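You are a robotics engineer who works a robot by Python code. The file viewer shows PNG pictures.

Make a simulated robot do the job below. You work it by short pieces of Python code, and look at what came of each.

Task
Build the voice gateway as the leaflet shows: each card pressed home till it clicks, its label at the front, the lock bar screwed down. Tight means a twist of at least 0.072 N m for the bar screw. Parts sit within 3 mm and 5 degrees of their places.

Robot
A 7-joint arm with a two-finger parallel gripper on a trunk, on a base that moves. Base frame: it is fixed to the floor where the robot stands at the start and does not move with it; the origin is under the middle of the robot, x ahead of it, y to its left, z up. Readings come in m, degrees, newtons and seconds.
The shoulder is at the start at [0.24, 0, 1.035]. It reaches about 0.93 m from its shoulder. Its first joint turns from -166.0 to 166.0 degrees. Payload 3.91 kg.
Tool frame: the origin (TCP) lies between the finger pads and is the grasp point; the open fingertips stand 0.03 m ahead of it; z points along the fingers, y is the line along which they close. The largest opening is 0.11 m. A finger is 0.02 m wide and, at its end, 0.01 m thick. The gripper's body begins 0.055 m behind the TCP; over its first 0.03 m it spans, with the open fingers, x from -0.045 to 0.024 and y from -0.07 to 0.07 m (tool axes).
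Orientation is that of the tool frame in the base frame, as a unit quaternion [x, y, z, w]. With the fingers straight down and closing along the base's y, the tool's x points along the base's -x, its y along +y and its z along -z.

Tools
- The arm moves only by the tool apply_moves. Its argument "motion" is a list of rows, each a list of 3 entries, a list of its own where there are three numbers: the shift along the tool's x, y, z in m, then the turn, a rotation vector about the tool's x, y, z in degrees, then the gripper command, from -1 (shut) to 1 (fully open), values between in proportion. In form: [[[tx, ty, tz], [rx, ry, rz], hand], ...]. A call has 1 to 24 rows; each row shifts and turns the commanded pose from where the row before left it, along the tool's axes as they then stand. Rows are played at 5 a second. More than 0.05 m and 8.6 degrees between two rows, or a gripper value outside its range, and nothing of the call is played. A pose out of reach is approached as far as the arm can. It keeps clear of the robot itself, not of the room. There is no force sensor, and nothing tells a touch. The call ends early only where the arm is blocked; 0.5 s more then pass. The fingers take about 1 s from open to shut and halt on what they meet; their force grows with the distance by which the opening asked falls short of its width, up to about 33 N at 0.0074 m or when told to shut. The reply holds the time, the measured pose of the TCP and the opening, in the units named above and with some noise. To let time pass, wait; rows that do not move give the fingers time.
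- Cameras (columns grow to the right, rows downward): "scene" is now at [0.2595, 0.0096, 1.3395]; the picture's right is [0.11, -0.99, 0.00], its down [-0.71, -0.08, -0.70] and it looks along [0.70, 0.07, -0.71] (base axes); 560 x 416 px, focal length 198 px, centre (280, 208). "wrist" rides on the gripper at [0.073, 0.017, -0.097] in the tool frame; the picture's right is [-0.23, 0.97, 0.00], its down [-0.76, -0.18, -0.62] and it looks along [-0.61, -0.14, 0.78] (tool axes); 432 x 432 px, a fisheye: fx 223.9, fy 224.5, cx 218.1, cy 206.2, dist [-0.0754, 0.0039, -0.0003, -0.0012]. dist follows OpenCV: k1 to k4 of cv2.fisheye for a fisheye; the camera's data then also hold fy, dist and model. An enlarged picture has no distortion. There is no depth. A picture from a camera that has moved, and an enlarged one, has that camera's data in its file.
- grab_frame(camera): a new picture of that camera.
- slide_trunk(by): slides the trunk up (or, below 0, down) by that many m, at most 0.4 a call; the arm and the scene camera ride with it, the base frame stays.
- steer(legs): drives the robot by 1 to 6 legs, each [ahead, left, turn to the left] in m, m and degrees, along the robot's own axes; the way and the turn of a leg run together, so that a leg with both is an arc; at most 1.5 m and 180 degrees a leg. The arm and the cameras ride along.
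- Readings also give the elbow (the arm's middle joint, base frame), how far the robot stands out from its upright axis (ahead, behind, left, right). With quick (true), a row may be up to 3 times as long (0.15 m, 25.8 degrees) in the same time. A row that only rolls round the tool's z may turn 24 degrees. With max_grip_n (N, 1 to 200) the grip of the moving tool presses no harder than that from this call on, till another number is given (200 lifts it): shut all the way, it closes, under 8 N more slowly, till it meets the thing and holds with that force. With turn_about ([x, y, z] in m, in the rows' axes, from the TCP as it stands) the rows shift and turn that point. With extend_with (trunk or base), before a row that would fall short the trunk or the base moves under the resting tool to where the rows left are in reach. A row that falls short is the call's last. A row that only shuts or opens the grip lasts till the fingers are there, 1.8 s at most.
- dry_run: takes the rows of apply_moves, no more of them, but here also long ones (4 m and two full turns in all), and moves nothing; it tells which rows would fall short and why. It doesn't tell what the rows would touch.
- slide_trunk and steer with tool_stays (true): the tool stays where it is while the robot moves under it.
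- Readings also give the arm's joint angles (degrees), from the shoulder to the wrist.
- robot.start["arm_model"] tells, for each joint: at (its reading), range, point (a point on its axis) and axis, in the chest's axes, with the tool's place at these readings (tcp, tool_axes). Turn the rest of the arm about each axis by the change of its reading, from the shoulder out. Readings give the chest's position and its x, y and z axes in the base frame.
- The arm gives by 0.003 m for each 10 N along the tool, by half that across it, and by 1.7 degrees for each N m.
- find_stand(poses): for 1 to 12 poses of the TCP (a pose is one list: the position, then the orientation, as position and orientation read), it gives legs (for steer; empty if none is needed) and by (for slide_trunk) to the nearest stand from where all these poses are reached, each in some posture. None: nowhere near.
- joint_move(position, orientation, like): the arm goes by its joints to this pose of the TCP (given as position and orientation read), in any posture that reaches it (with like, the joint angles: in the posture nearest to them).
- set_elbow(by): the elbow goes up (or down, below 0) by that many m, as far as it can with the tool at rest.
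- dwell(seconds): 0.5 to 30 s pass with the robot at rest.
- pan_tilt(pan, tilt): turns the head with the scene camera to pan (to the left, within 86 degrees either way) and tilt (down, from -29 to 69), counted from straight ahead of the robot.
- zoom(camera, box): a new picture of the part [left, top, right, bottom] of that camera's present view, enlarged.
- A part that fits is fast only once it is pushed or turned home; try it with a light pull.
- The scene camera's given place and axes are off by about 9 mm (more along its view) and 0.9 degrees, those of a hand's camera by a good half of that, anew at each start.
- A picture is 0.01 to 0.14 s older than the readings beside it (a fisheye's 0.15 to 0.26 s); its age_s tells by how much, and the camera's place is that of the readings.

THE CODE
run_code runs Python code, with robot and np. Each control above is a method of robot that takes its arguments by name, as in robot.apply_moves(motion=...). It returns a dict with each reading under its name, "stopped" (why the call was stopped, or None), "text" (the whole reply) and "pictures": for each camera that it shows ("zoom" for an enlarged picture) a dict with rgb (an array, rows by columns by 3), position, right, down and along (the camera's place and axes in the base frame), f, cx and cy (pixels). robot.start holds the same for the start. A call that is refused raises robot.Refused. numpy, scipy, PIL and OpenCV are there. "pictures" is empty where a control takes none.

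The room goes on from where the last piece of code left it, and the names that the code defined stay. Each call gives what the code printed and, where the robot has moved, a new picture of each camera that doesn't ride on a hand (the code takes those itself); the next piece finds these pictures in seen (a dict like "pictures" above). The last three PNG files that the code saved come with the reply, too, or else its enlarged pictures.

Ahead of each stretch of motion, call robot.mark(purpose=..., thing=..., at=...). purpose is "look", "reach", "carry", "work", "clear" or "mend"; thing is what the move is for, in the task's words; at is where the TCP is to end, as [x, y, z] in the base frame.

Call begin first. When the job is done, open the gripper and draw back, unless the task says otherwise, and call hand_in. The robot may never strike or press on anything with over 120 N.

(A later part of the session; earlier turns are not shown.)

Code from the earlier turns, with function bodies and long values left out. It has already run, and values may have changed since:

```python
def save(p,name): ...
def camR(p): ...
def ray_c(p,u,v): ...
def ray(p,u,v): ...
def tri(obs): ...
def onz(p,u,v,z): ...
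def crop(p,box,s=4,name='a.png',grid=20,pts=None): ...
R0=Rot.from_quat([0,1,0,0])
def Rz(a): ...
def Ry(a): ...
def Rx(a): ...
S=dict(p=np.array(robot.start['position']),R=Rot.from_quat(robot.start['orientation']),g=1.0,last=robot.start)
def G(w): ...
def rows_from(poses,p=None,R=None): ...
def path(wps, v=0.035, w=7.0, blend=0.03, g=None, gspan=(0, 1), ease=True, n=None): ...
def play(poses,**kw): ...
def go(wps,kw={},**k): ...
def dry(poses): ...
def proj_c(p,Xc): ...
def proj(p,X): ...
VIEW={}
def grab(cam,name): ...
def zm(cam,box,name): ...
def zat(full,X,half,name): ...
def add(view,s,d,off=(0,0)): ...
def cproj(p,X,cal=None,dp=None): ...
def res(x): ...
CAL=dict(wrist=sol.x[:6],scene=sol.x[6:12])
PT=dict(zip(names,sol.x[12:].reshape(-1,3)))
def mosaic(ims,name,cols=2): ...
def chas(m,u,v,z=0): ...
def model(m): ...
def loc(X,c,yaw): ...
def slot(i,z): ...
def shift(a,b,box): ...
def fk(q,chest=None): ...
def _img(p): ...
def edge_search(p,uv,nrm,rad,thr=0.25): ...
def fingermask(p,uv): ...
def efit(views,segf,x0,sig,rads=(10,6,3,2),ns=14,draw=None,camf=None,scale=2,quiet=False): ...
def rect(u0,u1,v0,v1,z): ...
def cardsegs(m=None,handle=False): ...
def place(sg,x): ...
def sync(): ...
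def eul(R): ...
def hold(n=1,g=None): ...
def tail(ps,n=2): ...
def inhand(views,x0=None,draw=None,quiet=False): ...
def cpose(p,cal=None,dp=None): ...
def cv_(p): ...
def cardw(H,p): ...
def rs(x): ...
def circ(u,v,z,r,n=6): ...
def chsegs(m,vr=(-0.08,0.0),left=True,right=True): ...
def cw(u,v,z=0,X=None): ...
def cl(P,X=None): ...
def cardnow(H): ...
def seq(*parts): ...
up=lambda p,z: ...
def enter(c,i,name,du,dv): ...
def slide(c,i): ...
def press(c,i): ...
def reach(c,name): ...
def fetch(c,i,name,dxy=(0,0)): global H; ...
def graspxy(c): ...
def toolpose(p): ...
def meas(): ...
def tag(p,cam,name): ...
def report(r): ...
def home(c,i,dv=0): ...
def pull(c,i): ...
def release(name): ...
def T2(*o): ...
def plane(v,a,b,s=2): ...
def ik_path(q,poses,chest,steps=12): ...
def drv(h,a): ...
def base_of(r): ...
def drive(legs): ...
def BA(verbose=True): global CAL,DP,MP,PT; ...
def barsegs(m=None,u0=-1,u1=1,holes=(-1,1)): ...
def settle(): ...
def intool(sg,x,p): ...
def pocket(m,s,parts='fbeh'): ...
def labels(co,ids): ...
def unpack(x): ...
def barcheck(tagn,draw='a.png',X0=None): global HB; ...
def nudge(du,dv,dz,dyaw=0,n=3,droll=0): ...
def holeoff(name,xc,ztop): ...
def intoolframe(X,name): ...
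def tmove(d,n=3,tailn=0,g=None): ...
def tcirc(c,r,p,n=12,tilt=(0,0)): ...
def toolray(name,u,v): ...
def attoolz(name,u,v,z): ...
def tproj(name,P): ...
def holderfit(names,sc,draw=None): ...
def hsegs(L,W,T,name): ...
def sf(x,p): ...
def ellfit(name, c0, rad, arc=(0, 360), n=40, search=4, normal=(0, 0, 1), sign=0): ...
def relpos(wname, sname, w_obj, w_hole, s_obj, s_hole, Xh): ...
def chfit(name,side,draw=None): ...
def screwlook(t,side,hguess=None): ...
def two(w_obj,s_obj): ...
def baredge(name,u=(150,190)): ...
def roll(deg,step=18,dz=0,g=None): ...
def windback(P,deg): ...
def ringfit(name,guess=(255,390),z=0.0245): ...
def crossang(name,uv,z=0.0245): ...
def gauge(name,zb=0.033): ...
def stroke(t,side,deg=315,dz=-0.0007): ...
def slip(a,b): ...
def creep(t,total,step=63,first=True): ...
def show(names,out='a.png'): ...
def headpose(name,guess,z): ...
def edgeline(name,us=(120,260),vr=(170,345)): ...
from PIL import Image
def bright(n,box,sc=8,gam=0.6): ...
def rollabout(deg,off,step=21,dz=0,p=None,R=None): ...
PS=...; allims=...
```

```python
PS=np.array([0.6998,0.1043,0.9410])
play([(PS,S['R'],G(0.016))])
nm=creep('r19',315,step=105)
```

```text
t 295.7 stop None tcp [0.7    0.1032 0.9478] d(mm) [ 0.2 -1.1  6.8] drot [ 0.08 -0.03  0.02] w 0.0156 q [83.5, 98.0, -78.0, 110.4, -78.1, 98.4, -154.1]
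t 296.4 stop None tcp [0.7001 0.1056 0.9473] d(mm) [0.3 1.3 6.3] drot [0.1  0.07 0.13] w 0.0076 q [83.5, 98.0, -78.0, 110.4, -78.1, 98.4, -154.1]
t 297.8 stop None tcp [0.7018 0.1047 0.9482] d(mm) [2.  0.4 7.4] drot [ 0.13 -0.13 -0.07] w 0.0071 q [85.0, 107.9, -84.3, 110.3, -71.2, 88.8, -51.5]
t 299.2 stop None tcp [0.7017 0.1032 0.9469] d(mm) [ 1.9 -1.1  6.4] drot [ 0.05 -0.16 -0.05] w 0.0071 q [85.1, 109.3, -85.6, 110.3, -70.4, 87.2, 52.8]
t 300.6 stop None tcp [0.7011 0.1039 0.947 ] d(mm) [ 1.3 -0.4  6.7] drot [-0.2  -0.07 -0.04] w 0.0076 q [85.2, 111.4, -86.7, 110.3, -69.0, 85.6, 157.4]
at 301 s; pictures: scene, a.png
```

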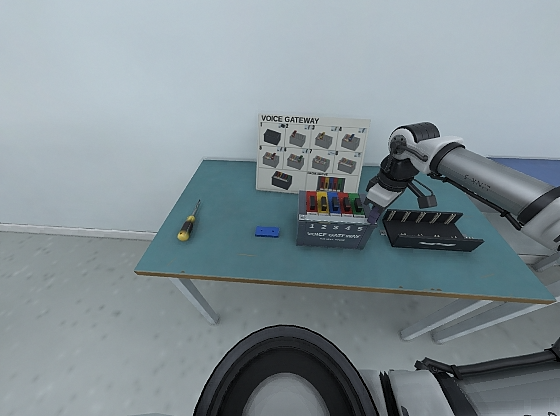

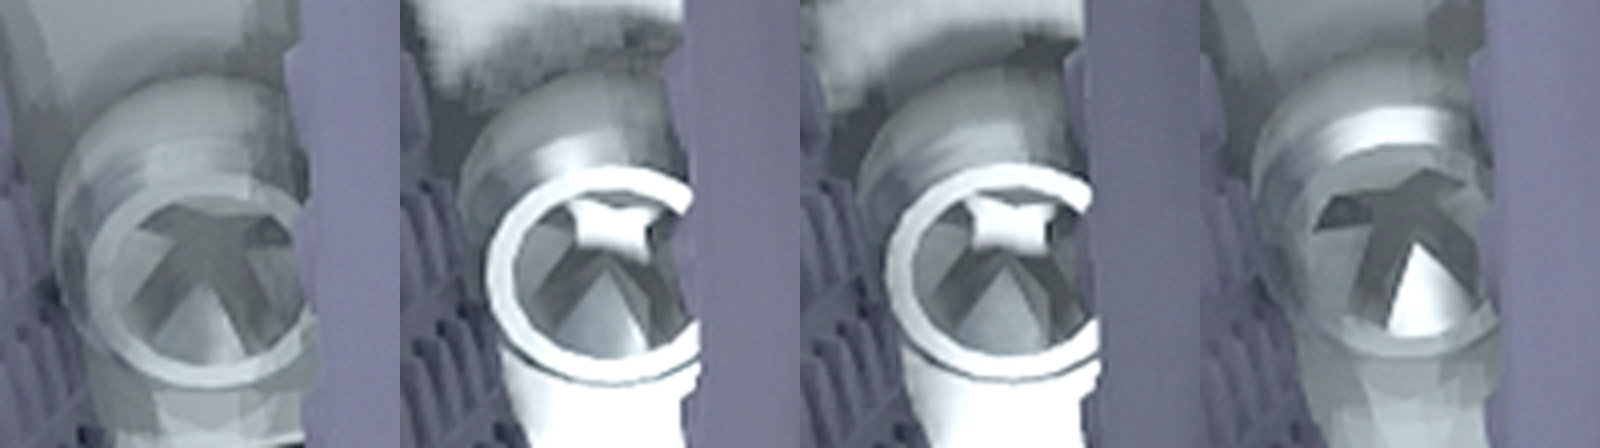

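```python
s=grab('scene','sd0'); a=zat(cv_(s),np.array([0.757,0.691,0.795]),35,'sd0D')
b=zat(cv_(s),np.array([0.85,0.713,0.785]),35,'sd0T')
Image.fromarray(a['rgb']).resize((1120,832),Image.LANCZOS).save('a.png')
mosaic([crop(VIEW[n],[0,0,VIEW[n]['rgb'].shape[1],VIEW[n]['rgb'].shape[0]],1.5,None,grid=50) for n in ['f1D','w10D']],'b.png',2)
for n in ['f1D','sf1D','s21D','w10D','sd0D']: print(n,VIEW[n]['position'],VIEW[n]['f'],VIEW[n]['rgb'].shape)
```

```text
f1D [0.7421 0.4614 1.0897] 246.2 (432, 432, 3)
sf1D [0.3158 0.3194 1.3388] 1189.6 (416, 560, 3)
s21D [0.2602 0.0099 1.3382] 1189.6 (416, 560, 3)
w10D [0.6826 0.2851 1.1722] 239.3 (432, 432, 3)
sd0D [0.3156 0.3203 1.3384] 1174.0 (416, 560, 3)
at 301 s; pictures: a.png, b.png
```

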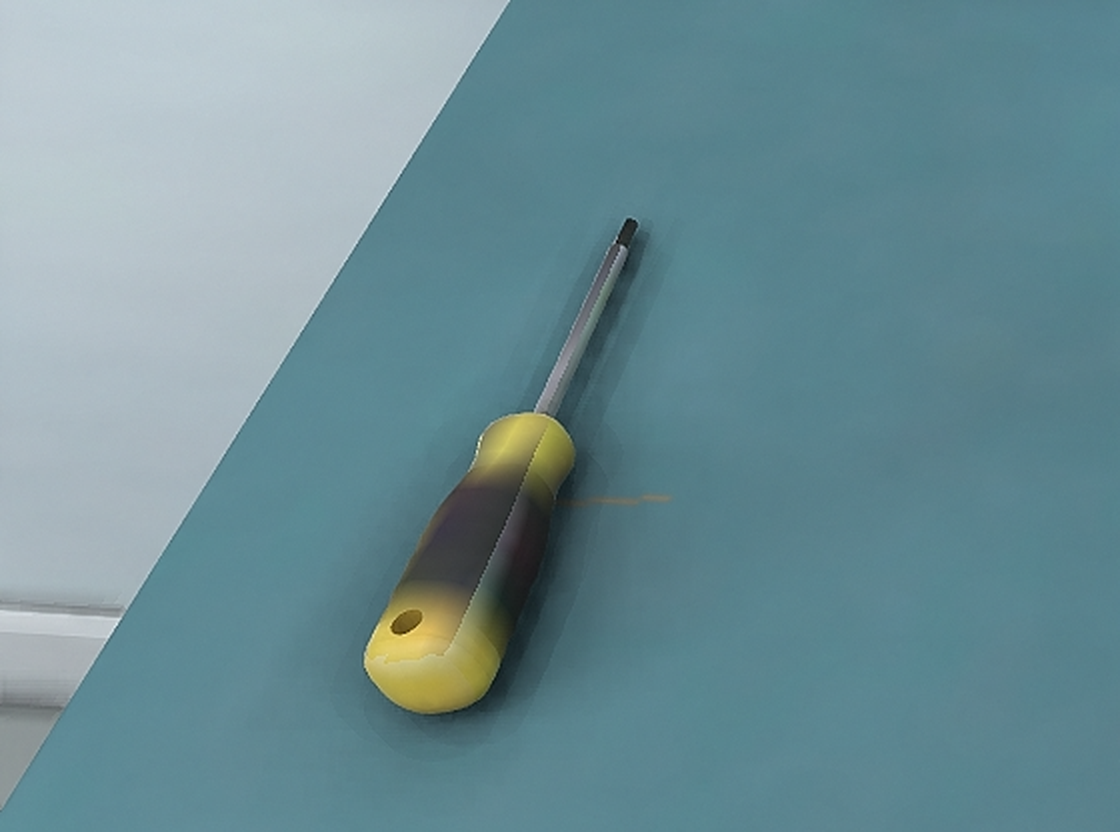

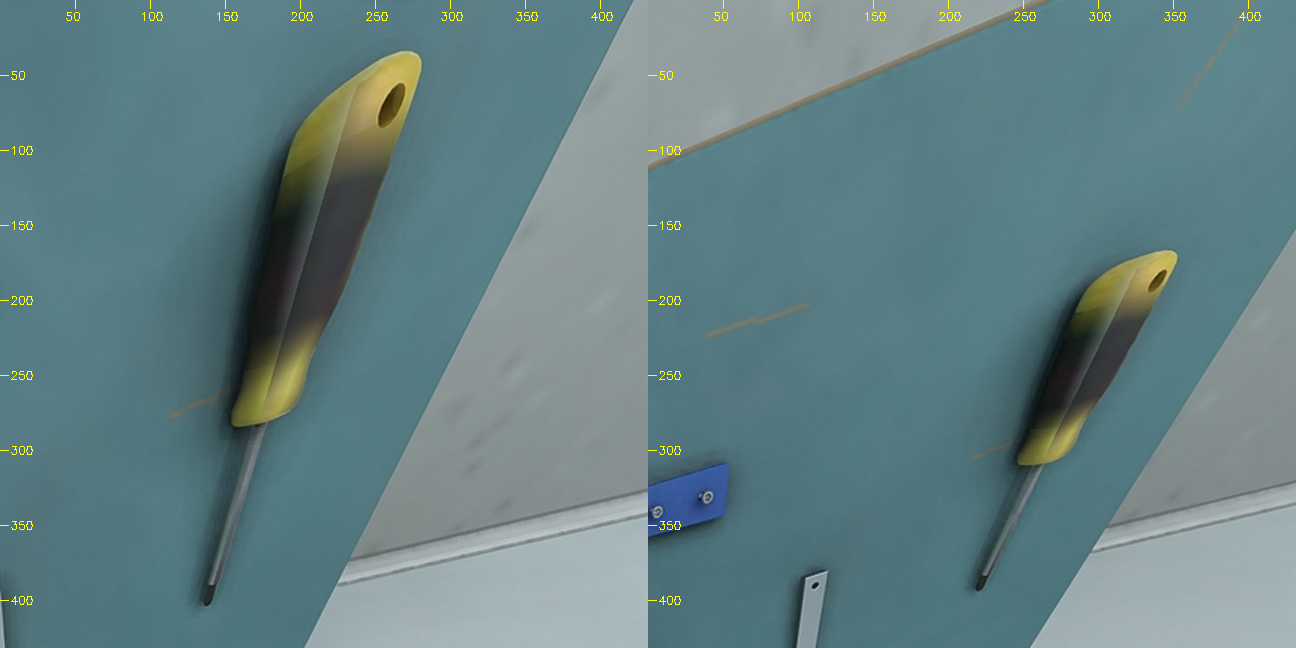

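```python
for nm,a,b,c in [('hole',(406,621),(391,105),(510,280)),('tip',(632,219),(206,605),(330,590)),('black',(621,246),(211,585),(336,575))]:
    X,e=T2(('sd0D',*a,2),('f1D',*b,1.5),('w10D',*c,1.5)); print(nm,X.round(4),e); PT['sd_'+nm]=X
# shaft axis from planes
def plane(n,p1,p2,s):
    v=cv_(VIEW[n]); o,d1=ray(v,(p1[0]+.5)/s-.5,(p1[1]+.5)/s-.5); o,d2=ray(v,(p2[0]+.5)/s-.5,(p2[1]+.5)/s-.5); nn=np.cross(d1,d2); return o,nn/np.linalg.norm(nn)
pl=[plane('sd0D',(621,246),(545,413),2),plane('f1D',(211,585),(259,424),1.5),plane('w10D',(336,575),(392,464),1.5)]
N=np.array([n for o,n in pl]); U,s_,Vt=np.linalg.svd(N); print(s_,Vt[2],N)
mosaic([crop(VIEW['sd0D'],[170,190,310,370],5,None,grid=20),crop(VIEW['sd0T'],[250,170,320,250],10,None,grid=20)],'a.png')
```

```text
hole [0.6669 0.692  0.8112] [0.0002, 0.0001, 0.0002]
tip [0.8561 0.7126 0.7853] [0.0001, 0.0002, 0.0004]
black [0.8421 0.7104 0.7859] [0.0003, 0.0003, 0.0006]
[1.721  0.1957 0.0036] [ 0.9811  0.1569 -0.1134] [[-0.0722  0.8452  0.5296]
 [-0.0555  0.7793  0.6242]
 [-0.021   0.6734  0.7389]]
at 301 s; pictures: a.png
```

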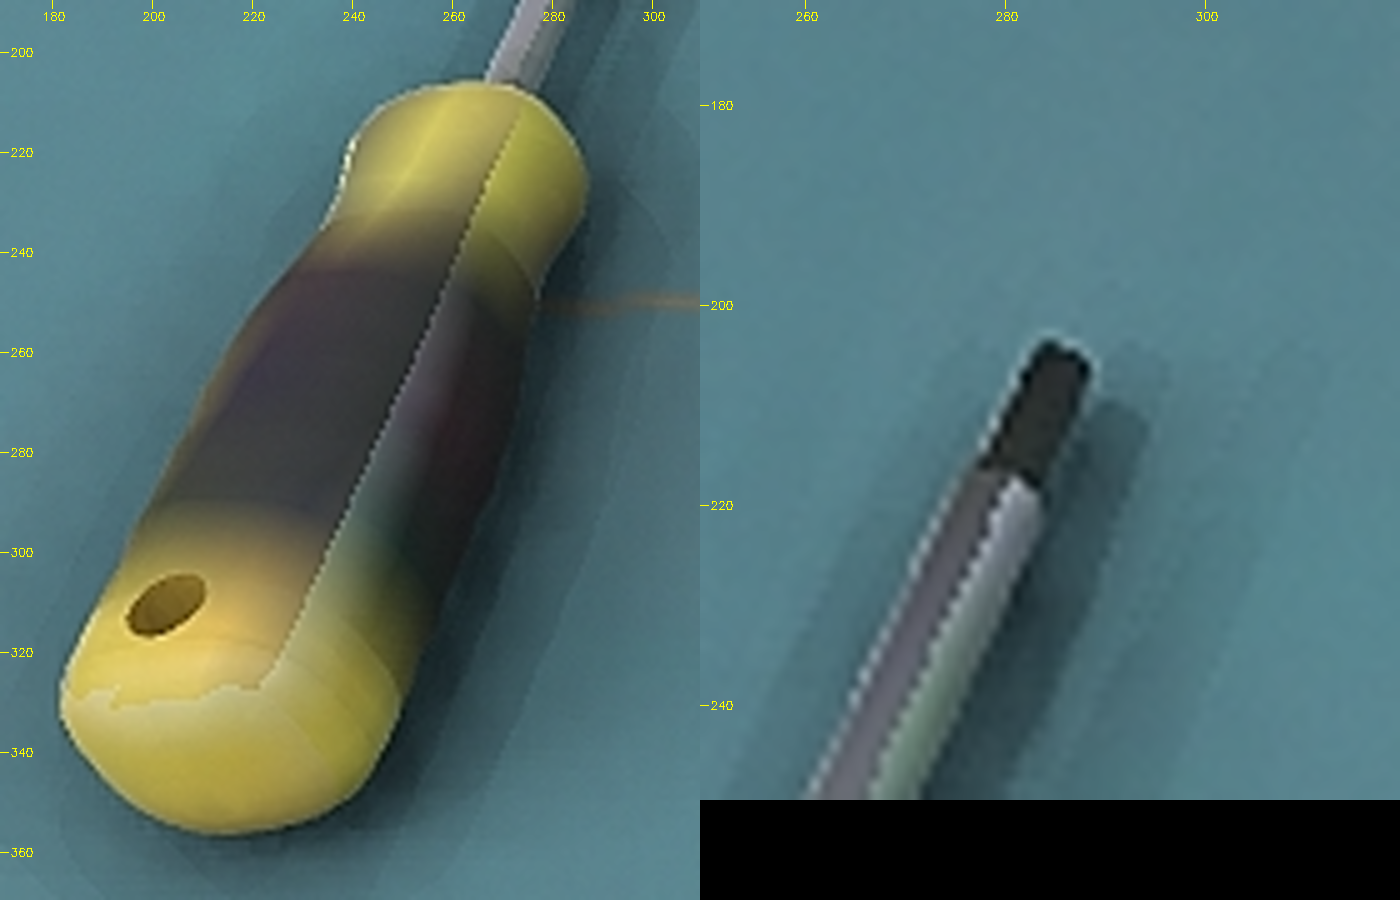

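```python
# handle axis from silhouettes
def sil(n,pts):
    v=cv_(VIEW[n]); return [ray(v,*p) for p in pts]
E=sil('sd0D',[(213,268),(218,258),(273,270),(271,280)])+sil('f1D',[(255/1.5,290/1.5),(265/1.5,235/1.5),(360/1.5,240/1.5)])
tip=PT['sd_tip']
from scipy.optimize import least_squares
def dist(o,d,A,u): n=np.cross(d,u); return abs((o-A)@n)/np.linalg.norm(n)
def res(x):
    A=np.array([0.705,x[0],x[1]]); u=tip-A; u/=np.linalg.norm(u)
    return [dist(o,d,A,u)-x[2] for o,d in E]+[(x[1]-x[2]-0.7815)*0.5]
r=least_squares(res,[0.69,0.797,0.016]); print(r.x,np.round(r.fun*1e3,2)); A=np.array([0.705,*r.x[:2]]); u=(tip-A)/np.linalg.norm(tip-A); print(u,np.degrees(np.arctan2(u[1],u[0])),np.degrees(np.arcsin(u[2])))
pts=[A+u*t for t in np.arange(-0.06,0.16,0.01)]
mosaic([crop(VIEW['sd0D'],[150,90,350,380],3,None,grid=20,pts=cproj(VIEW['sd0D'],np.array(pts),CAL,{})),crop(VIEW['f1D'],[110,10,310,420],2,None,grid=20,pts=cproj(VIEW['f1D'],np.array(pts),CAL,{}))],'a.png')
print(A+u*-0.06)
```

```text
[0.6913 0.797  0.016 ] [-0.02 -0.15 -1.32 -0.19  0.1   1.37  0.33 -0.25]
[ 0.9873  0.1392 -0.0766] 8.025068311611712 -4.39306184353594
[0.6458 0.683  0.8016]
at 301 s; pictures: a.png
```

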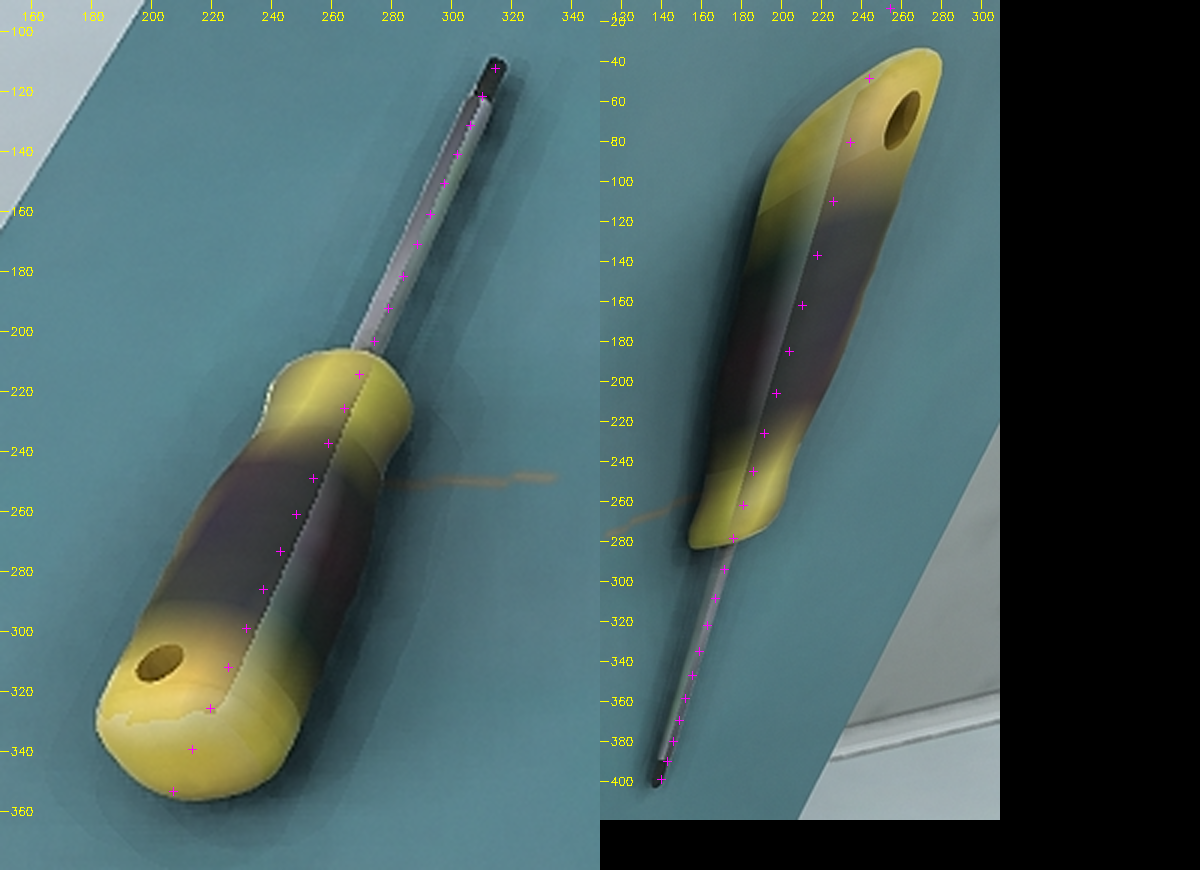

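```python
RD=Rz(7.5)*Ry(-55)*Rz(180)*R0; PD=np.array([0.688,0.690,0.811])
tipT=RD.inv().apply(tip-PD); dT=RD.inv().apply(u); beta=np.degrees(np.arctan2(dT[0],dT[2])); print(tipT,dT,beta)
q0=S['last']['joint angles']; ch=np.array(S['last']['chest position'])
def vpose(a,H,h=0.0,tT=None,b=None):
    tT=tipT if tT is None else tT; R=Rz(a)*Ry(-(beta if b is None else b))*R0; return (np.array(H)+[0,0,h]-R.apply(tT),R)
HL=np.array([0.692,0.2978,0.918]); HR=np.array([0.7015,0.104,0.918])
np.set_printoptions(linewidth=200)
for dz in (0,0.12):
    c=ch+[0,0,dz]
    ps=[(S['p']+[0,0,0.05],S['R']),(np.array([0.68,0.35,1.0]),Rz(110)*R0),(np.array([0.66,0.6,0.95]),Rz(7.5)*Ry(-30)*Rz(160)*R0),(PD+[0,0,0.07],RD),(PD,RD)]
    o=ik_path(q0,ps,c)
    print('trunk',dz)
    for q,e,w,el in o: print('  ',q.round(0),'%.4f %.0f'%(e,w),el.round(2))
    qg=o[-1][0]
    for sgn in (+1,-1):
        print(' route',sgn)
        # raise + pitch down to vertical over the table, then swing in yaw while going to the left screw
        for afin in ([270,300,330,360,390] if sgn>0 else [120,90,60,30,0,-30]):
            ps=[(PD+[0,0,0.1],RD)]
            Pf,Rf=vpose(afin,HL,0.04)
            for s in np.linspace(0,1,7)[1:]:
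                pit=-55+s*(55+beta); yaw=7.5+s*(afin-187.5)
                ps.append((ps[0][0]*(1-s)+Pf*s+[0,0,0.05*np.sin(np.pi*s)],Rz(yaw)*Ry(pit)*Rz(180)*R0))
            ps.append(vpose(afin,HL)); 
            o=ik_path(qg,ps,c,steps=4); oL=o[-1]
            oR=ik_path(oL[0],[vpose(afin,HR)],c,steps=8)[-1]
            print('   a',afin,'worst %.0f'%min(x[2] for x in o),'err %.4f'%max(x[1] for x in o),'L',oL[0].round(0),'R',oR[0].round(0))
```

```text
[ 0.0763 -0.0005  0.1537] [ 0.5091 -0.0091  0.8606] 30.606754403082885
trunk 0
   [ 85. 112. -82. 108. -66.  91. 157.] 0.0000 12 [ 0.36 -0.02  1.18]
   [ 59. 110. -73. 120. -64.  93. 134.] 0.0000 12 [0.5  0.04 1.17]
   [  19.  110.  -85.  125. -100.   88.  121.] 0.0000 13 [0.63 0.23 1.16]
   [  -2.  107. -106.  119. -133.   92.  119.] 0.0000 14 [0.64 0.35 1.13]
   [  -5.  101. -114.  117. -140.   91.  124.] 0.0000 17 [0.65 0.37 1.09]
 route 1
   a 270 worst -6 err 0.0000 L [ 51. 125. -76. 110. -68. 117. -30.] R [ 76. 120. -74. 109. -82. 111. -57.]
   a 300 worst -1 err 0.0000 L [ 58. 121. -67. 120. -77. 111. -55.] R [ 84. 113. -65. 118. -88. 104. -84.]
   a 330 worst 2 err 0.0000 L [ 66. 114. -58. 128. -82. 103. -83.] R [  90.  103.  -58.  122.  -89.   97. -115.]
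   a 360 worst 5 err 0.0000 L [  71.  102.  -52.  131.  -83.   97. -116.] R [  91.   93.  -53.  120.  -85.   95. -149.]
   a 390 worst 6 err 0.0000 L [  70.   91.  -48.  128.  -78.   96. -150.] R [  85.   83.  -47.  111.  -78.  102. -181.]
 route -1
   a 120 worst 8 err 0.0000 L [ 65. 104. -67.  99. -41. 102. 108.] R [ 75. 108. -76.  78. -43. 116.  80.]
   a 90 worst 8 err 0.0000 L [ 73. 100. -61. 109. -48.  91. 137.] R [ 82. 100. -66.  88. -48. 106. 111.]
   a 60 worst 5 err 0.0000 L [ 83. 108. -62. 119. -52.  75. 164.] R [ 93. 102. -66. 100. -51.  89. 137.]
   a 30 worst -20 err 0.0000 L [ 99. 131. -62. 128. -46.  53. 188.] R [105. 117. -71. 111. -48.  67. 161.]
   a 0 worst -44 err 0.0000 L [118. 153. -50. 131. -40.  42. 214.] R [114. 134. -72. 120. -50.  51. 192.]
   a -30 worst -69 err 0.0000 L [197. 167.  23. 128. -20.  40. 229.] R [127. 161. -68. 122. -38.  40. 216.]
trunk 0.12
   [ 84. 106. -94. 113. -77.  80. 160.] 0.0000 12 [ 0.37 -0.03  1.25]
   [ 58. 104. -88. 126. -78.  83. 138.] 0.0000 14 [0.51 0.03 1.24]
   [  15.  103. -101.  127. -116.   82.  129.] 0.0000 16 [0.64 0.25 1.23]
   [  -8.   98. -121.  114. -144.   89.  128.] 0.0000 20 [0.65 0.39 1.19]
   [ -11.   92. -127.  108. -149.   86.  132.] 0.0000 15 [0.64 0.41 1.15]
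 route 1
   a 270 worst 4 err 0.0000 L [ 48. 117. -88. 119. -76. 108. -22.] R [ 75. 114. -86. 118. -90. 102. -48.]
   a 300 worst 8 err 0.0000 L [ 55. 114. -81. 130. -87. 103. -46.] R [ 84. 108. -79. 128. -99.  95. -76.]
   a 330 worst 6 err 0.0000 L [ 65. 108. -74. 139. -96.  95. -75.] R [  93.   99.  -74.  132. -102.   86. -109.]
   a 360 worst 4 err 0.0000 L [  75.   98.  -70.  142.  -98.   85. -111.] R [  98.   89.  -70.  129.  -94.   80. -148.]
   a 390 worst 1 err 0.0000 L [  79.   86.  -67.  138.  -90.   81. -151.] R [  95.   78.  -65.  121.  -84.   87. -186.]
 route -1
   a 120 worst 16 err 0.0000 L [ 68.  94. -76. 108. -52.  94. 106.] R [ 78.  98. -82.  88. -52. 107.  78.]
   a 90 worst 17 err 0.0000 L [ 76.  90. -73. 118. -59.  84. 135.] R [ 86.  91. -74.  97. -57.  98. 108.]
   a 60 worst 4 err 0.0000 L [ 84.  98. -75. 129. -66.  66. 166.] R [ 96.  94. -77. 109. -60.  80. 134.]
   a 30 worst -27 err 0.0000 L [ 93. 133. -81. 138. -62.  34. 196.] R [105. 115. -86. 121. -56.  51. 160.]
   a 0 worst -55 err 0.0000 L [102. 167. -76. 142. -53.  16. 227.] R [107. 138. -92. 129. -61.  31. 199.]
   a -30 worst -91 err 0.0000 L [143. 180. -28. 139. -50.  25. 263.] R [184. 186. -23. 132.   1.  12. 183.]
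at 301 s; pictures: none, as the robot has not moved
```

```python
PRE=PD+[-0.005,0,0.075]
p0=S['p'].copy(); Rs=S['R']
ps1=seq(([],dict(n=1,g=G(0.016))),([(p0+[0,0,0.035],Rs)],dict(n=2,ease=False)))
St=dict(S); S['p'],S['R'],S['g']=ps1[-1]
ps2=path([(np.array([0.695,0.14,1.0]),Rz(62)*R0),(np.array([0.68,0.36,1.005]),Rz(112)*R0),(np.array([0.668,0.61,0.95]),Rz(7.5)*Ry(-36)*Rz(165)*R0),(PRE,RD)],v=0.04,w=7.5,blend=0.08,g=G(0.065),gspan=(0.4,0.9))
S.update(St); print(len(ps1),len(ps2))
o=ik_path(q0,ps1+ps2,ch,steps=2); print(min(x[2] for x in o),o[-1][0].round(0))
dry(ps1+ps2)
```

```text
3 23
Traceback (most recent call last):
  File "code129", line 8, in <module>
    o=ik_path(q0,ps1+ps2,ch,steps=2); print(min(x[2] for x in o),o[-1][0].round(0))
  File "code58", line 5, in ik_path
    for p,R in poses:
        ^^^
ValueError: too many values to unpack (expected 2)
at 301 s; pictures: none, as the robot has not moved
```

```python
def ikc(ps,q=None,c=None,steps=2):
    o=ik_path(S['last']['joint angles'] if q is None else q,[(p,R) for p,R,g in ps],S['last']['chest position'] if c is None else c,steps=steps)
    print('margin %.0f err %.4f'%(min(x[2] for x in o),max(x[1] for x in o)),o[-1][0].round(0),'elbow',o[-1][3].round(2)); return o
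St=dict(S); S['p'],S['R'],S['g']=ps1[-1]
ps2=path([(np.array([0.695,0.14,1.0]),Rz(62)*R0),(np.array([0.68,0.36,1.005]),Rz(112)*R0),(np.array([0.668,0.61,0.95]),Rz(7.5)*Ry(-36)*Rz(165)*R0),(PRE,RD)],v=0.04,w=7.5,blend=0.08,g=G(0.065),gspan=(0.4,0.9))
S.update(St)
o=ikc(ps1+ps2)
txt=robot.dry_run(motion=rows_from((ps1+ps2)[1:25]))['text']; print(txt)
```

```text
margin 12 err 0.0000 [  -2.  107. -106.  120. -132.   93.  119.] elbow [0.64 0.35 1.13]
every row is in reach
at 301 s; pictures: scene
```

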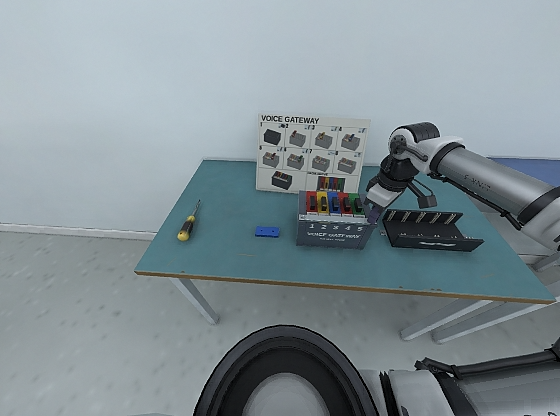

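```python
robot.mark(purpose='clear',thing='right bar screw',at=[float(x) for x in ps1[-1][0]])
play(ps1[:1]); zm('wrist',[175,115,247,187],'r20S')
play(ps1[1:])
robot.mark(purpose='reach',thing='screwdriver',at=[float(x) for x in PD])
play(ps2); settle()
w=grab('wrist','wd1'); zm('wrist',[120,0,320,200],'wd1A'); zm('wrist',[110,100,310,300],'wd1B')
s=grab('scene','sd1'); zat(cv_(s),np.array([0.72,0.69,0.81]),35,'sd1D')
mosaic([crop(VIEW[n],[0,0,432,432],1.8,None,grid=40) for n in ['wd1A','wd1B']],'a.png')
mosaic([crop(w,[0,0,432,432],1.8,None,grid=40),crop(VIEW['sd1D'],[0,0,560,416],1.8,None,grid=40)],'b.png')
```

```text
t 301.4 stop None tcp [0.7006 0.1035 0.9472] d(mm) [ 0.8 -0.8  6.9] drot [-0.19 -0.03 -0.25] w 0.0153 q [85.3, 111.3, -86.7, 110.5, -69.0, 85.6, 157.5]
t 302.4 stop None tcp [0.7    0.1062 0.9805] d(mm) [0.2 1.9 5.2] drot [-0.02 -0.15 -0.19] w 0.0153 q [85.7, 113.7, -83.4, 108.7, -65.6, 88.2, 156.5]
t 307.7 stop None tcp [0.6806 0.6892 0.8914] d(mm) [-2.4 -0.8  5.4] drot [-0.19  0.21  0.13] w 0.0653 q [-1.0, 107.3, -104.5, 120.2, -131.8, 93.4, 118.4]
t 308.2 stop None tcp [0.6806 0.689  0.8914] d(mm) [-2.4 -1.   5.4] drot [-0.19  0.21  0.12] w 0.0653 q [-1.0, 107.3, -104.5, 120.2, -131.8, 93.4, 118.5]
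at 308 s; pictures: scene, a.png
```

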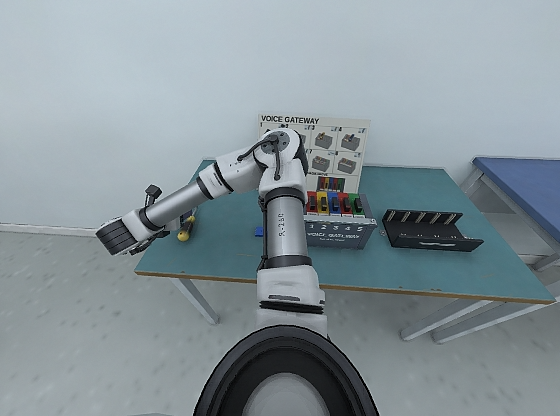

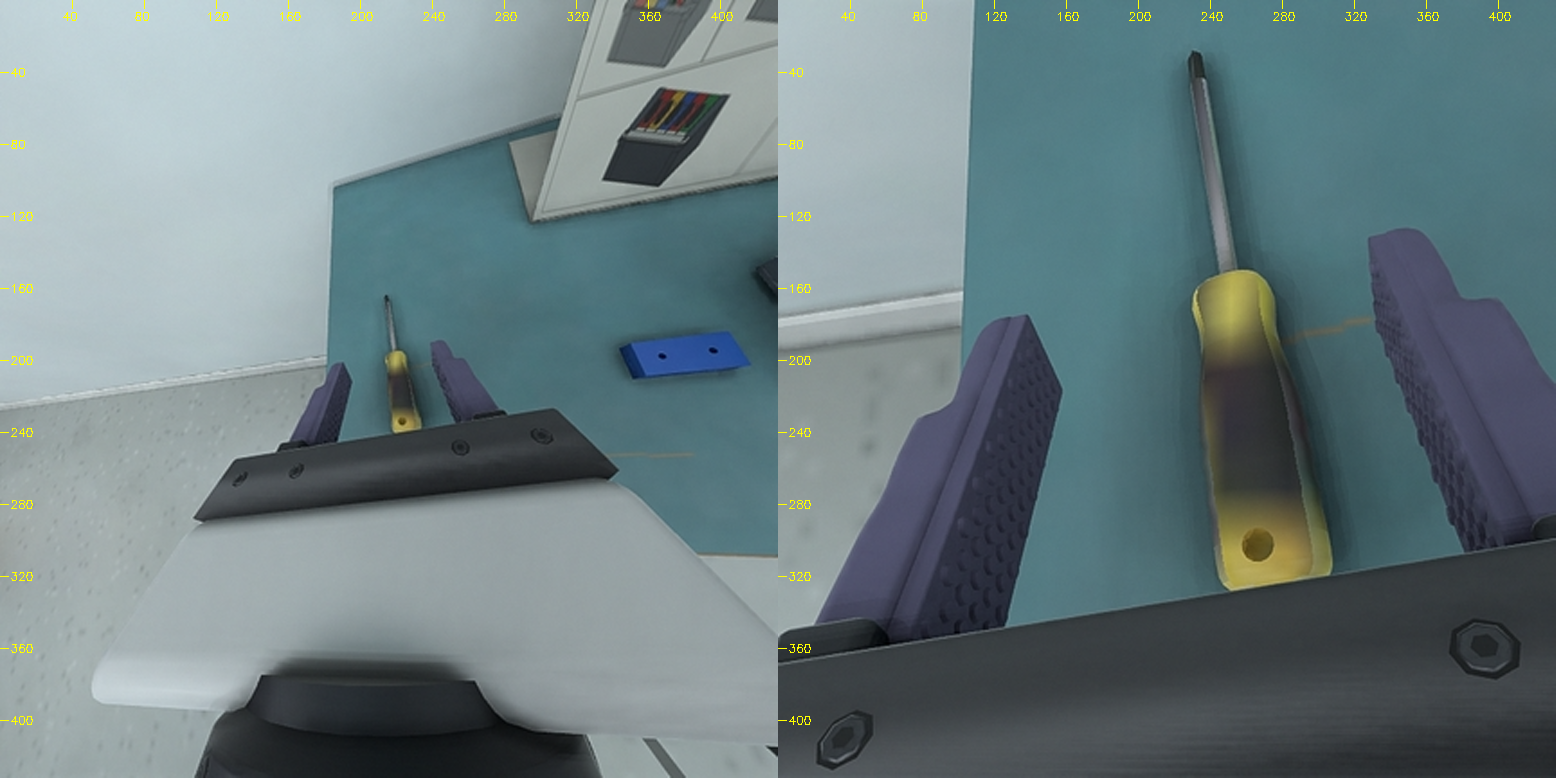

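```python
for n in ['wd1A','wd1B']: print(n,VIEW[n]['f'],VIEW[n]['cx'],VIEW[n]['cy'])
uv=cproj(w,np.array([tip,PT['sd_hole']]),CAL,{}); print(uv)
zm('wrist',[uv[0][0]-36,uv[0][1]-30,uv[0][0]+36,uv[0][1]+42],'wd1T'); print(VIEW['wd1T']['f'])
uvT=cproj(VIEW['wd1T'],tip,CAL,{})[0]; print(uvT)
l=int(uvT[0])-40; t_=int(uvT[1])-30
mosaic([crop(VIEW['wd1B'],[190,10,340,340],3,None,grid=20,pts=cproj(VIEW['wd1B'],np.array(pts),CAL,{})),crop(VIEW['wd1T'],[l,t_,l+80,t_+100],9,None,grid=10)],'c.png')
```

```text
wd1A 100.7 215.8 215.8
wd1B 393.4 237.2 232.3
[[213.2695  99.9551]
 [231.8194 243.8337]]
985.5
[220.0157 208.2488]
at 308 s; pictures: c.png
```

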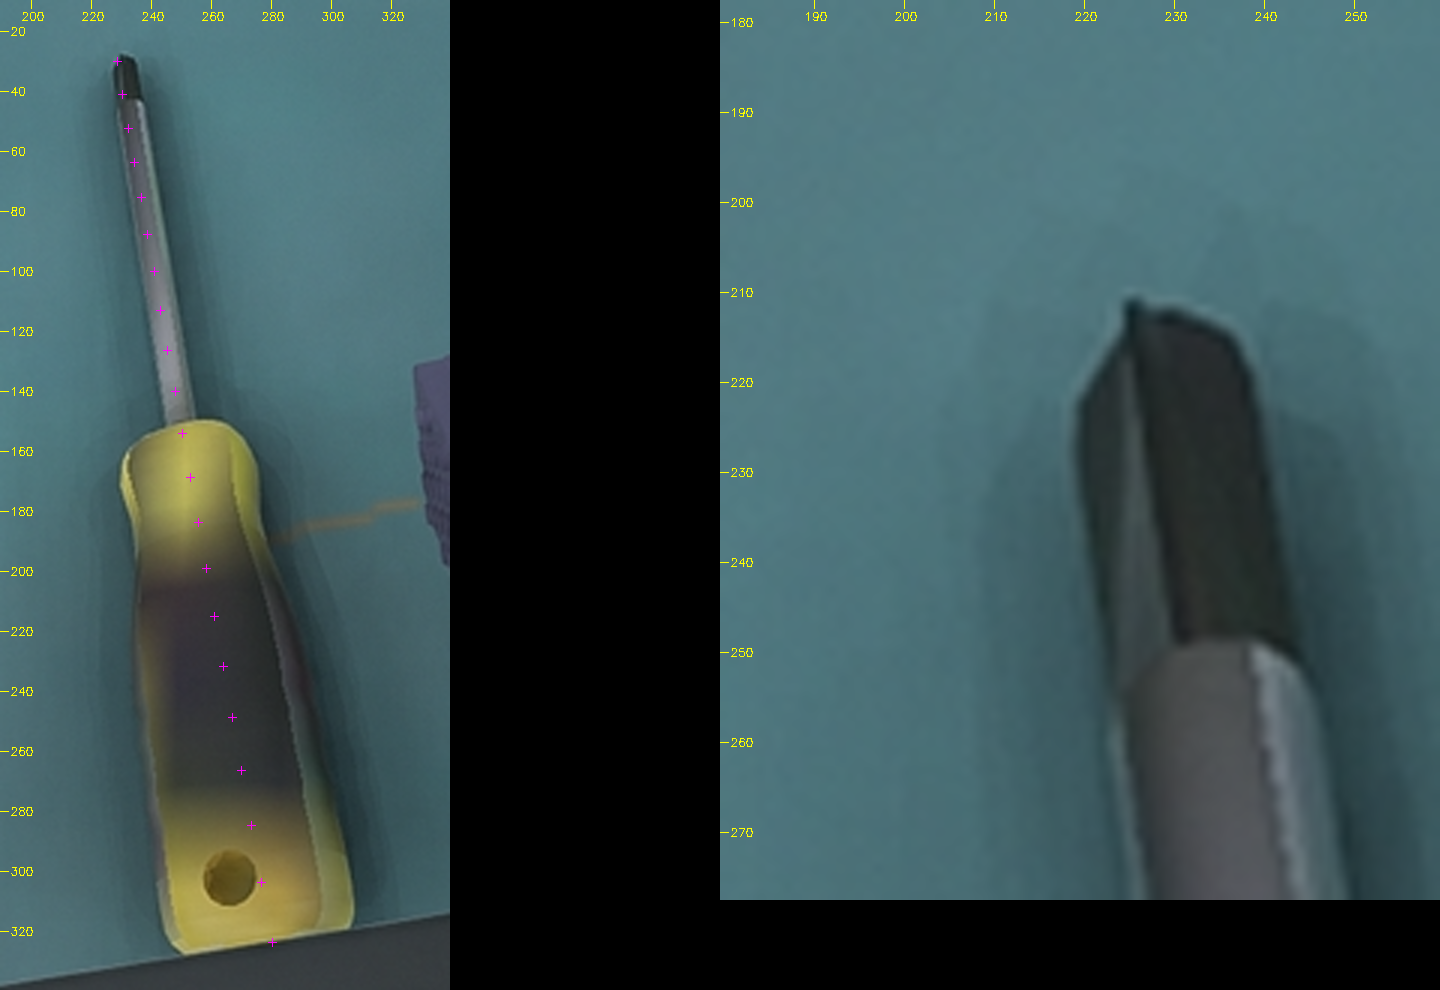

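```python
PDc=np.array([0.6845,0.6892,0.808]); RD=Rz(7.3)*Ry(-55)*Rz(180)*R0
robot.mark(purpose='reach',thing='screwdriver',at=[0.683,0.6887,0.811])
ps=seq(([(PDc+[0,0,0.014],RD)],dict(v=0.025,g=G(0.05))),([(PDc,RD)],dict(n=3,ease=False)))
play(ps); settle()
w=grab('wrist','wd2'); zm('wrist',[120,40,320,260],'wd2B')
s=grab('scene','sd2'); zat(cv_(s),np.array([0.70,0.69,0.80]),35,'sd2D')
mosaic([crop(VIEW['wd2B'],[0,0,432,432],1.8,None,grid=40),crop(VIEW['sd2D'],[64,0,496,416],1.8,None,grid=40)],'d.png')
```

```text
t 310.2 stop None tcp [0.684  0.6904 0.8146] d(mm) [-0.5  1.2  6.6] drot [-0.13  0.08  0.24] w 0.0504 q [-3.8, 100.2, -112.9, 117.8, -140.5, 92.6, 123.0]
t 310.7 stop None tcp [0.6841 0.6903 0.8147] d(mm) [-0.4  1.1  6.7] drot [-0.13  0.11  0.23] w 0.0504 q [-3.8, 100.2, -112.9, 117.8, -140.4, 92.5, 123.0]
at 311 s; pictures: scene, d.png
```

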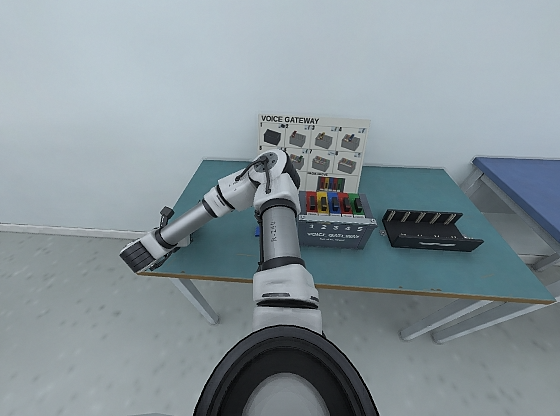

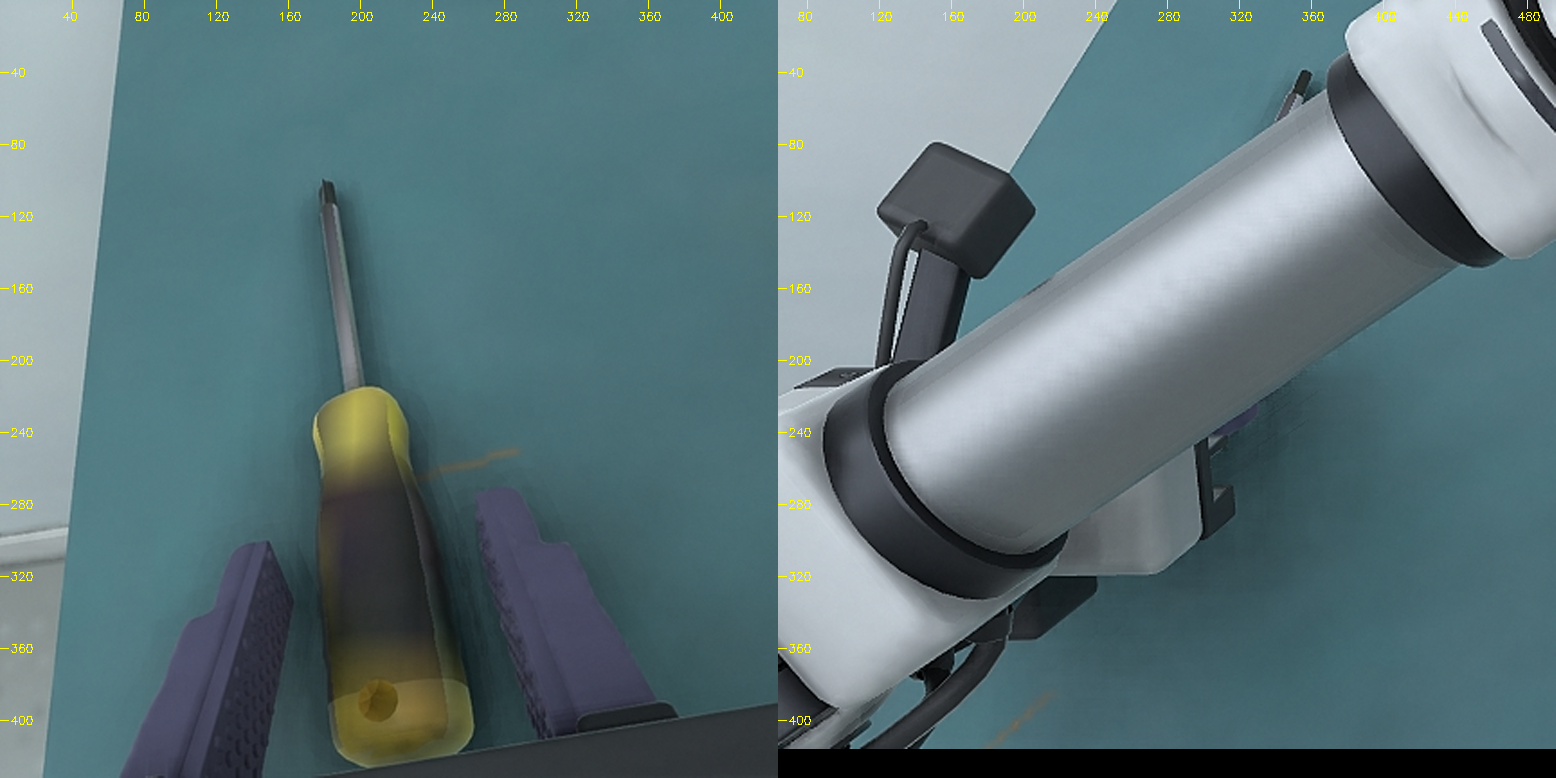

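```python
mosaic([crop(VIEW['wd1B'],[220,160,340,330],5,None,grid=10),crop(VIEW['wd2B'],[170,230,300,430],5,None,grid=10)],'e.png')
print(cproj(VIEW['wd2B'],np.array([tip,PT['sd_hole']]),CAL,{}))
```

```text
[[180.3314 102.365 ]
 [208.4162 390.0554]]
at 311 s; pictures: e.png
```

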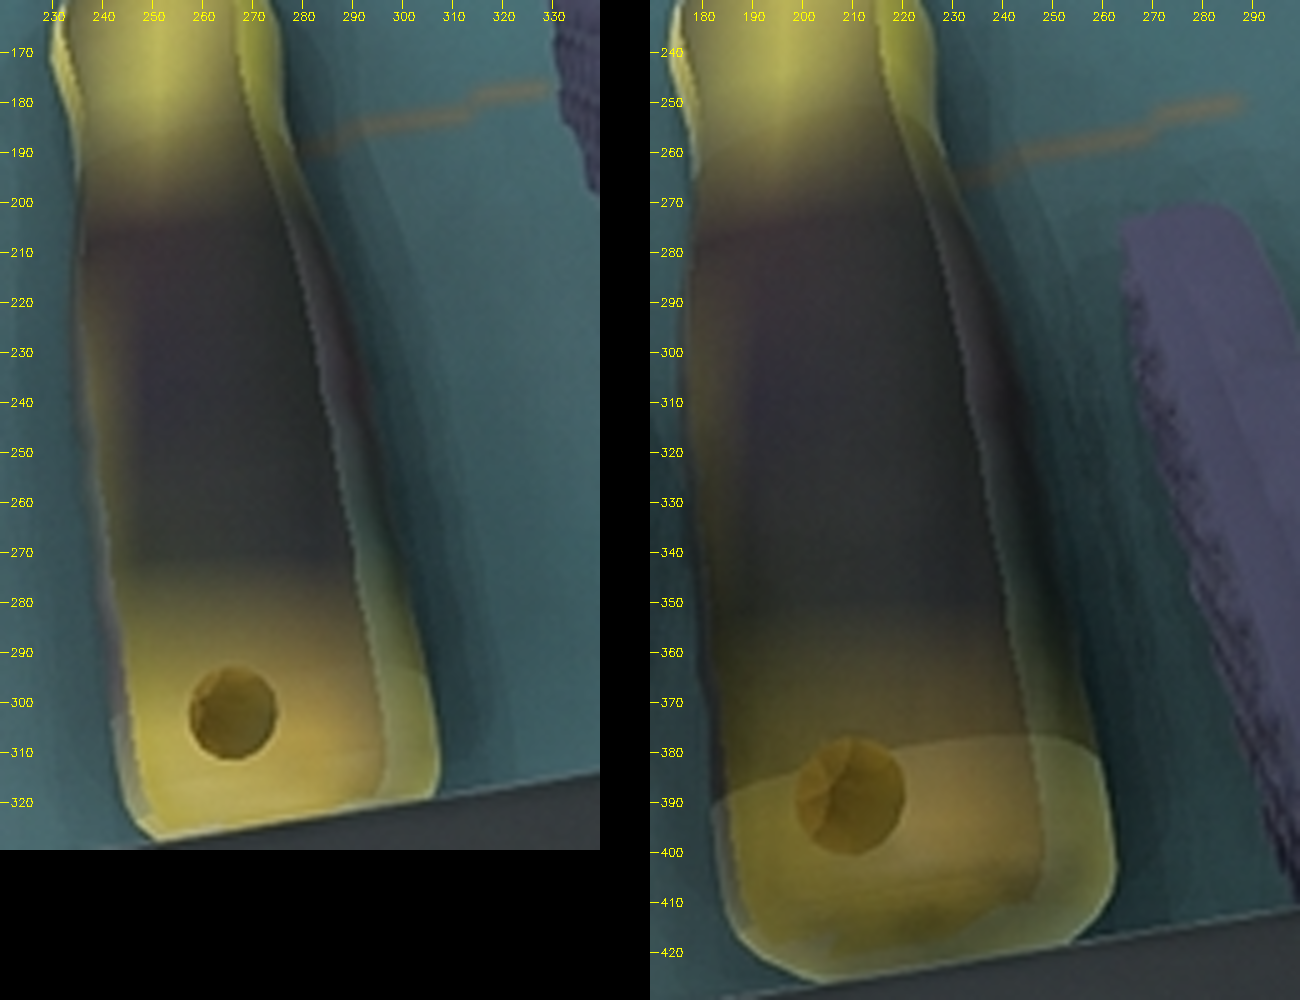

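```python
print(T2(('wd1B',314,180.5,1),('wd2B',270.5,254.5,1)), T2(('wd2B',288,250,1),('sd0D',670,497,2)))
print(T2(('wd1B',266,302.2,1),('wd2B',209.5,388.7,1),('sd0D',406,621,2)))
tp,TR=toolpose(VIEW['wd2B']); print(tp)
for X in [A+u*-0.053,A-u*0.02,A,A+u*0.02,tip]: print((TR.inv().apply(X-tp)*1e3).round(1))
```

```text
(array([0.735 , 0.6631, 0.7908]), [0.0008, 0.0008]) (array([0.7424, 0.6545, 0.781 ]), [0.0003, 0.0003])
(array([0.6659, 0.6904, 0.8137]), [0.0011, 0.0013, 0.0004])
[0.6841 0.6903 0.8147]
[-29.6   2.1 -18.3]
[-12.7   1.8  10. ]
[-2.5  1.7 27.2]
[ 7.8  1.5 44.4]
[ 75.8   0.3 158.8]
at 311 s; pictures: none, as the robot has not moved
```

```python
PDc=PDc+[0,-0.0013,-0.0045]
play(path([(PDc,RD)],n=2,ease=False)+[(PDc,RD,-1.0)]); settle()
w=grab('wrist','wd3'); zm('wrist',[120,40,320,260],'wd3B')
PGRASP=(S['p'].copy(),S['R'],meas()[0]); print(PGRASP[0],PGRASP[2])
mosaic([crop(VIEW[n],[80,60,380,432],2.2,None,grid=40) for n in ['wd2B','wd3B']],'a.png')
```

```text
t 312.5 stop None tcp [0.6843 0.6879 0.809 ] d(mm) [-0.2 -0.   5.5] drot [-0.02 -0.07 -0.26] w 0.0325 q [-4.2, 100.7, -113.8, 117.6, -140.1, 92.2, 124.0]
t 313.0 stop None tcp [0.6843 0.6879 0.809 ] d(mm) [-0.2 -0.   5.5] drot [-0.03 -0.07 -0.27] w 0.0325 q [-4.2, 100.7, -113.8, 117.6, -140.1, 92.2, 124.0]
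[0.6845 0.6879 0.8035] [0.6843 0.6879 0.809 ]
at 313 s; pictures: scene, a.png
```

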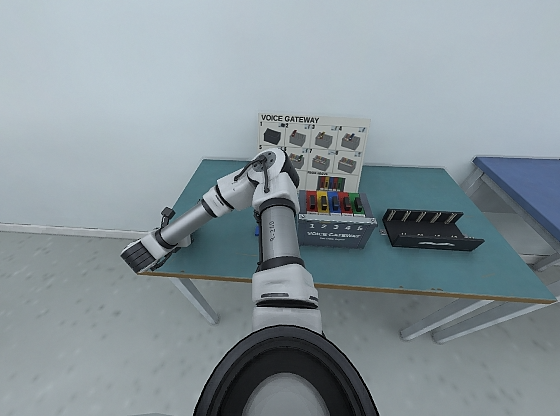

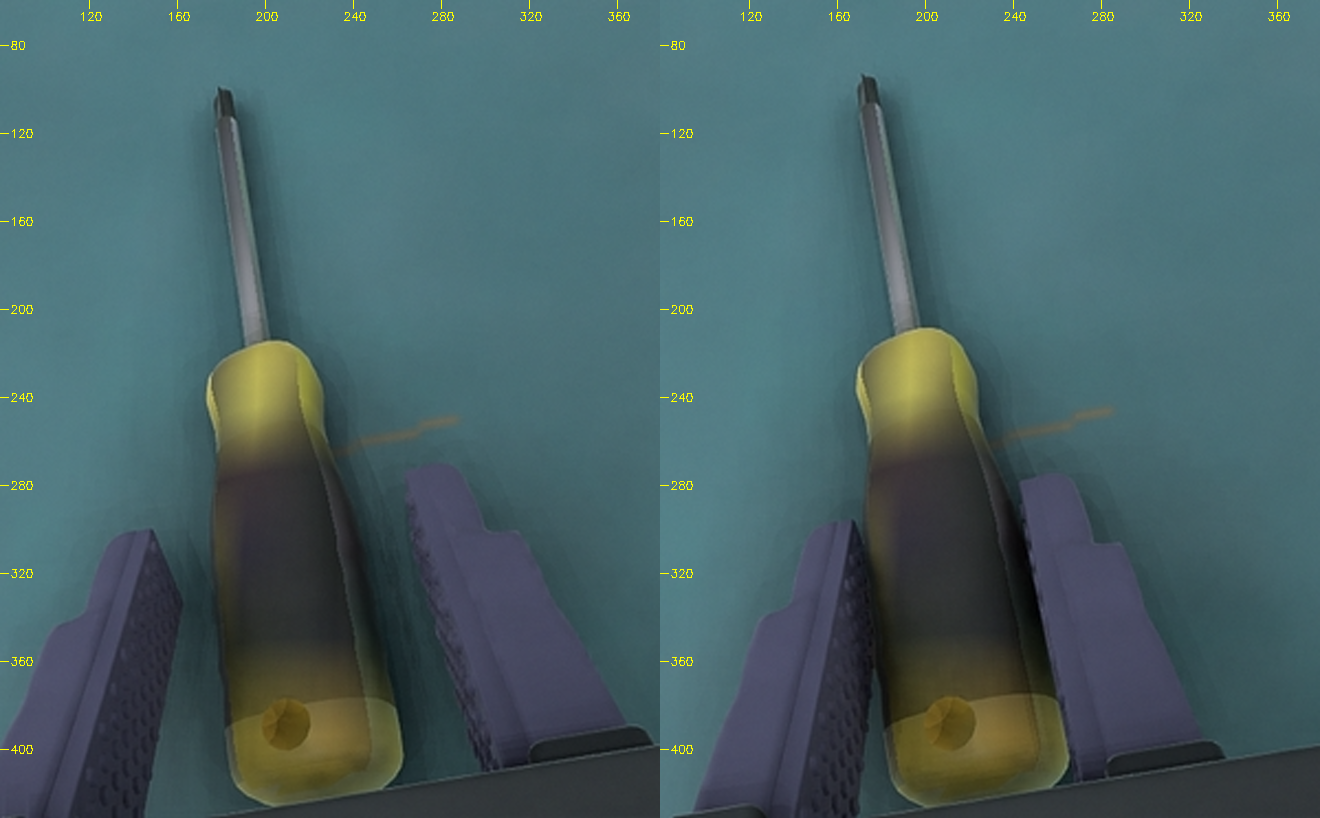

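```python
uv=cproj(w,tip,CAL,{})[0]; print(uv)
TB=[int(uv[0])-40,int(uv[1])-30,int(uv[0])+32,int(uv[1])+42]; print(TB)
zm('wrist',TB,'wd3T')
robot.mark(purpose='carry',thing='screwdriver',at=[0.692,0.21,1.09])
ps=seq(([(PDc+[0,0,0.012],RD)],dict(n=3,ease=False)),([(PDc+[0,0,0.06],RD)],dict(n=4,ease=False)))
play(ps); settle()
w=grab('wrist','wd4'); zm('wrist',[120,40,320,260],'wd4B'); zm('wrist',TB,'wd4T')
mosaic([crop(VIEW[n],[80,60,380,432],1.8,None,grid=40) for n in ['wd3B','wd4B']]+[crop(VIEW[n],[160,120,300,320],3,None,grid=20) for n in ['wd3T','wd4T']],'b.png',4)
```

```text
[195.5994  57.6361]
[155, 27, 227, 99]
t 315.0 stop None tcp [0.6845 0.6871 0.8695] d(mm) [-0.  -0.8  6. ] drot [-0.11  0.2  -0.16] w 0.0325 q [-1.4, 105.5, -106.6, 119.8, -133.9, 93.4, 119.7]
t 315.5 stop None tcp [0.6846 0.687  0.8694] d(mm) [ 0.1 -0.9  5.9] drot [-0.1   0.19 -0.18] w 0.0325 q [-1.4, 105.5, -106.6, 119.8, -134.0, 93.4, 119.7]
at 316 s; pictures: scene
```

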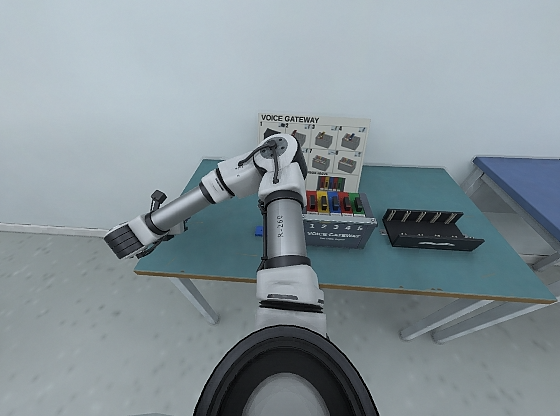

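```python
mosaic([crop(VIEW[n],[120,60,330,432],2,None,grid=40) for n in ['wd3B','wd4B']]+[crop(VIEW[n],[170,170,270,320],4,None,grid=20) for n in ['wd3T','wd4T']],'b.png',4)
print(VIEW['wd4T']['f'])
```

```text
656.1
at 316 s; pictures: b.png
```

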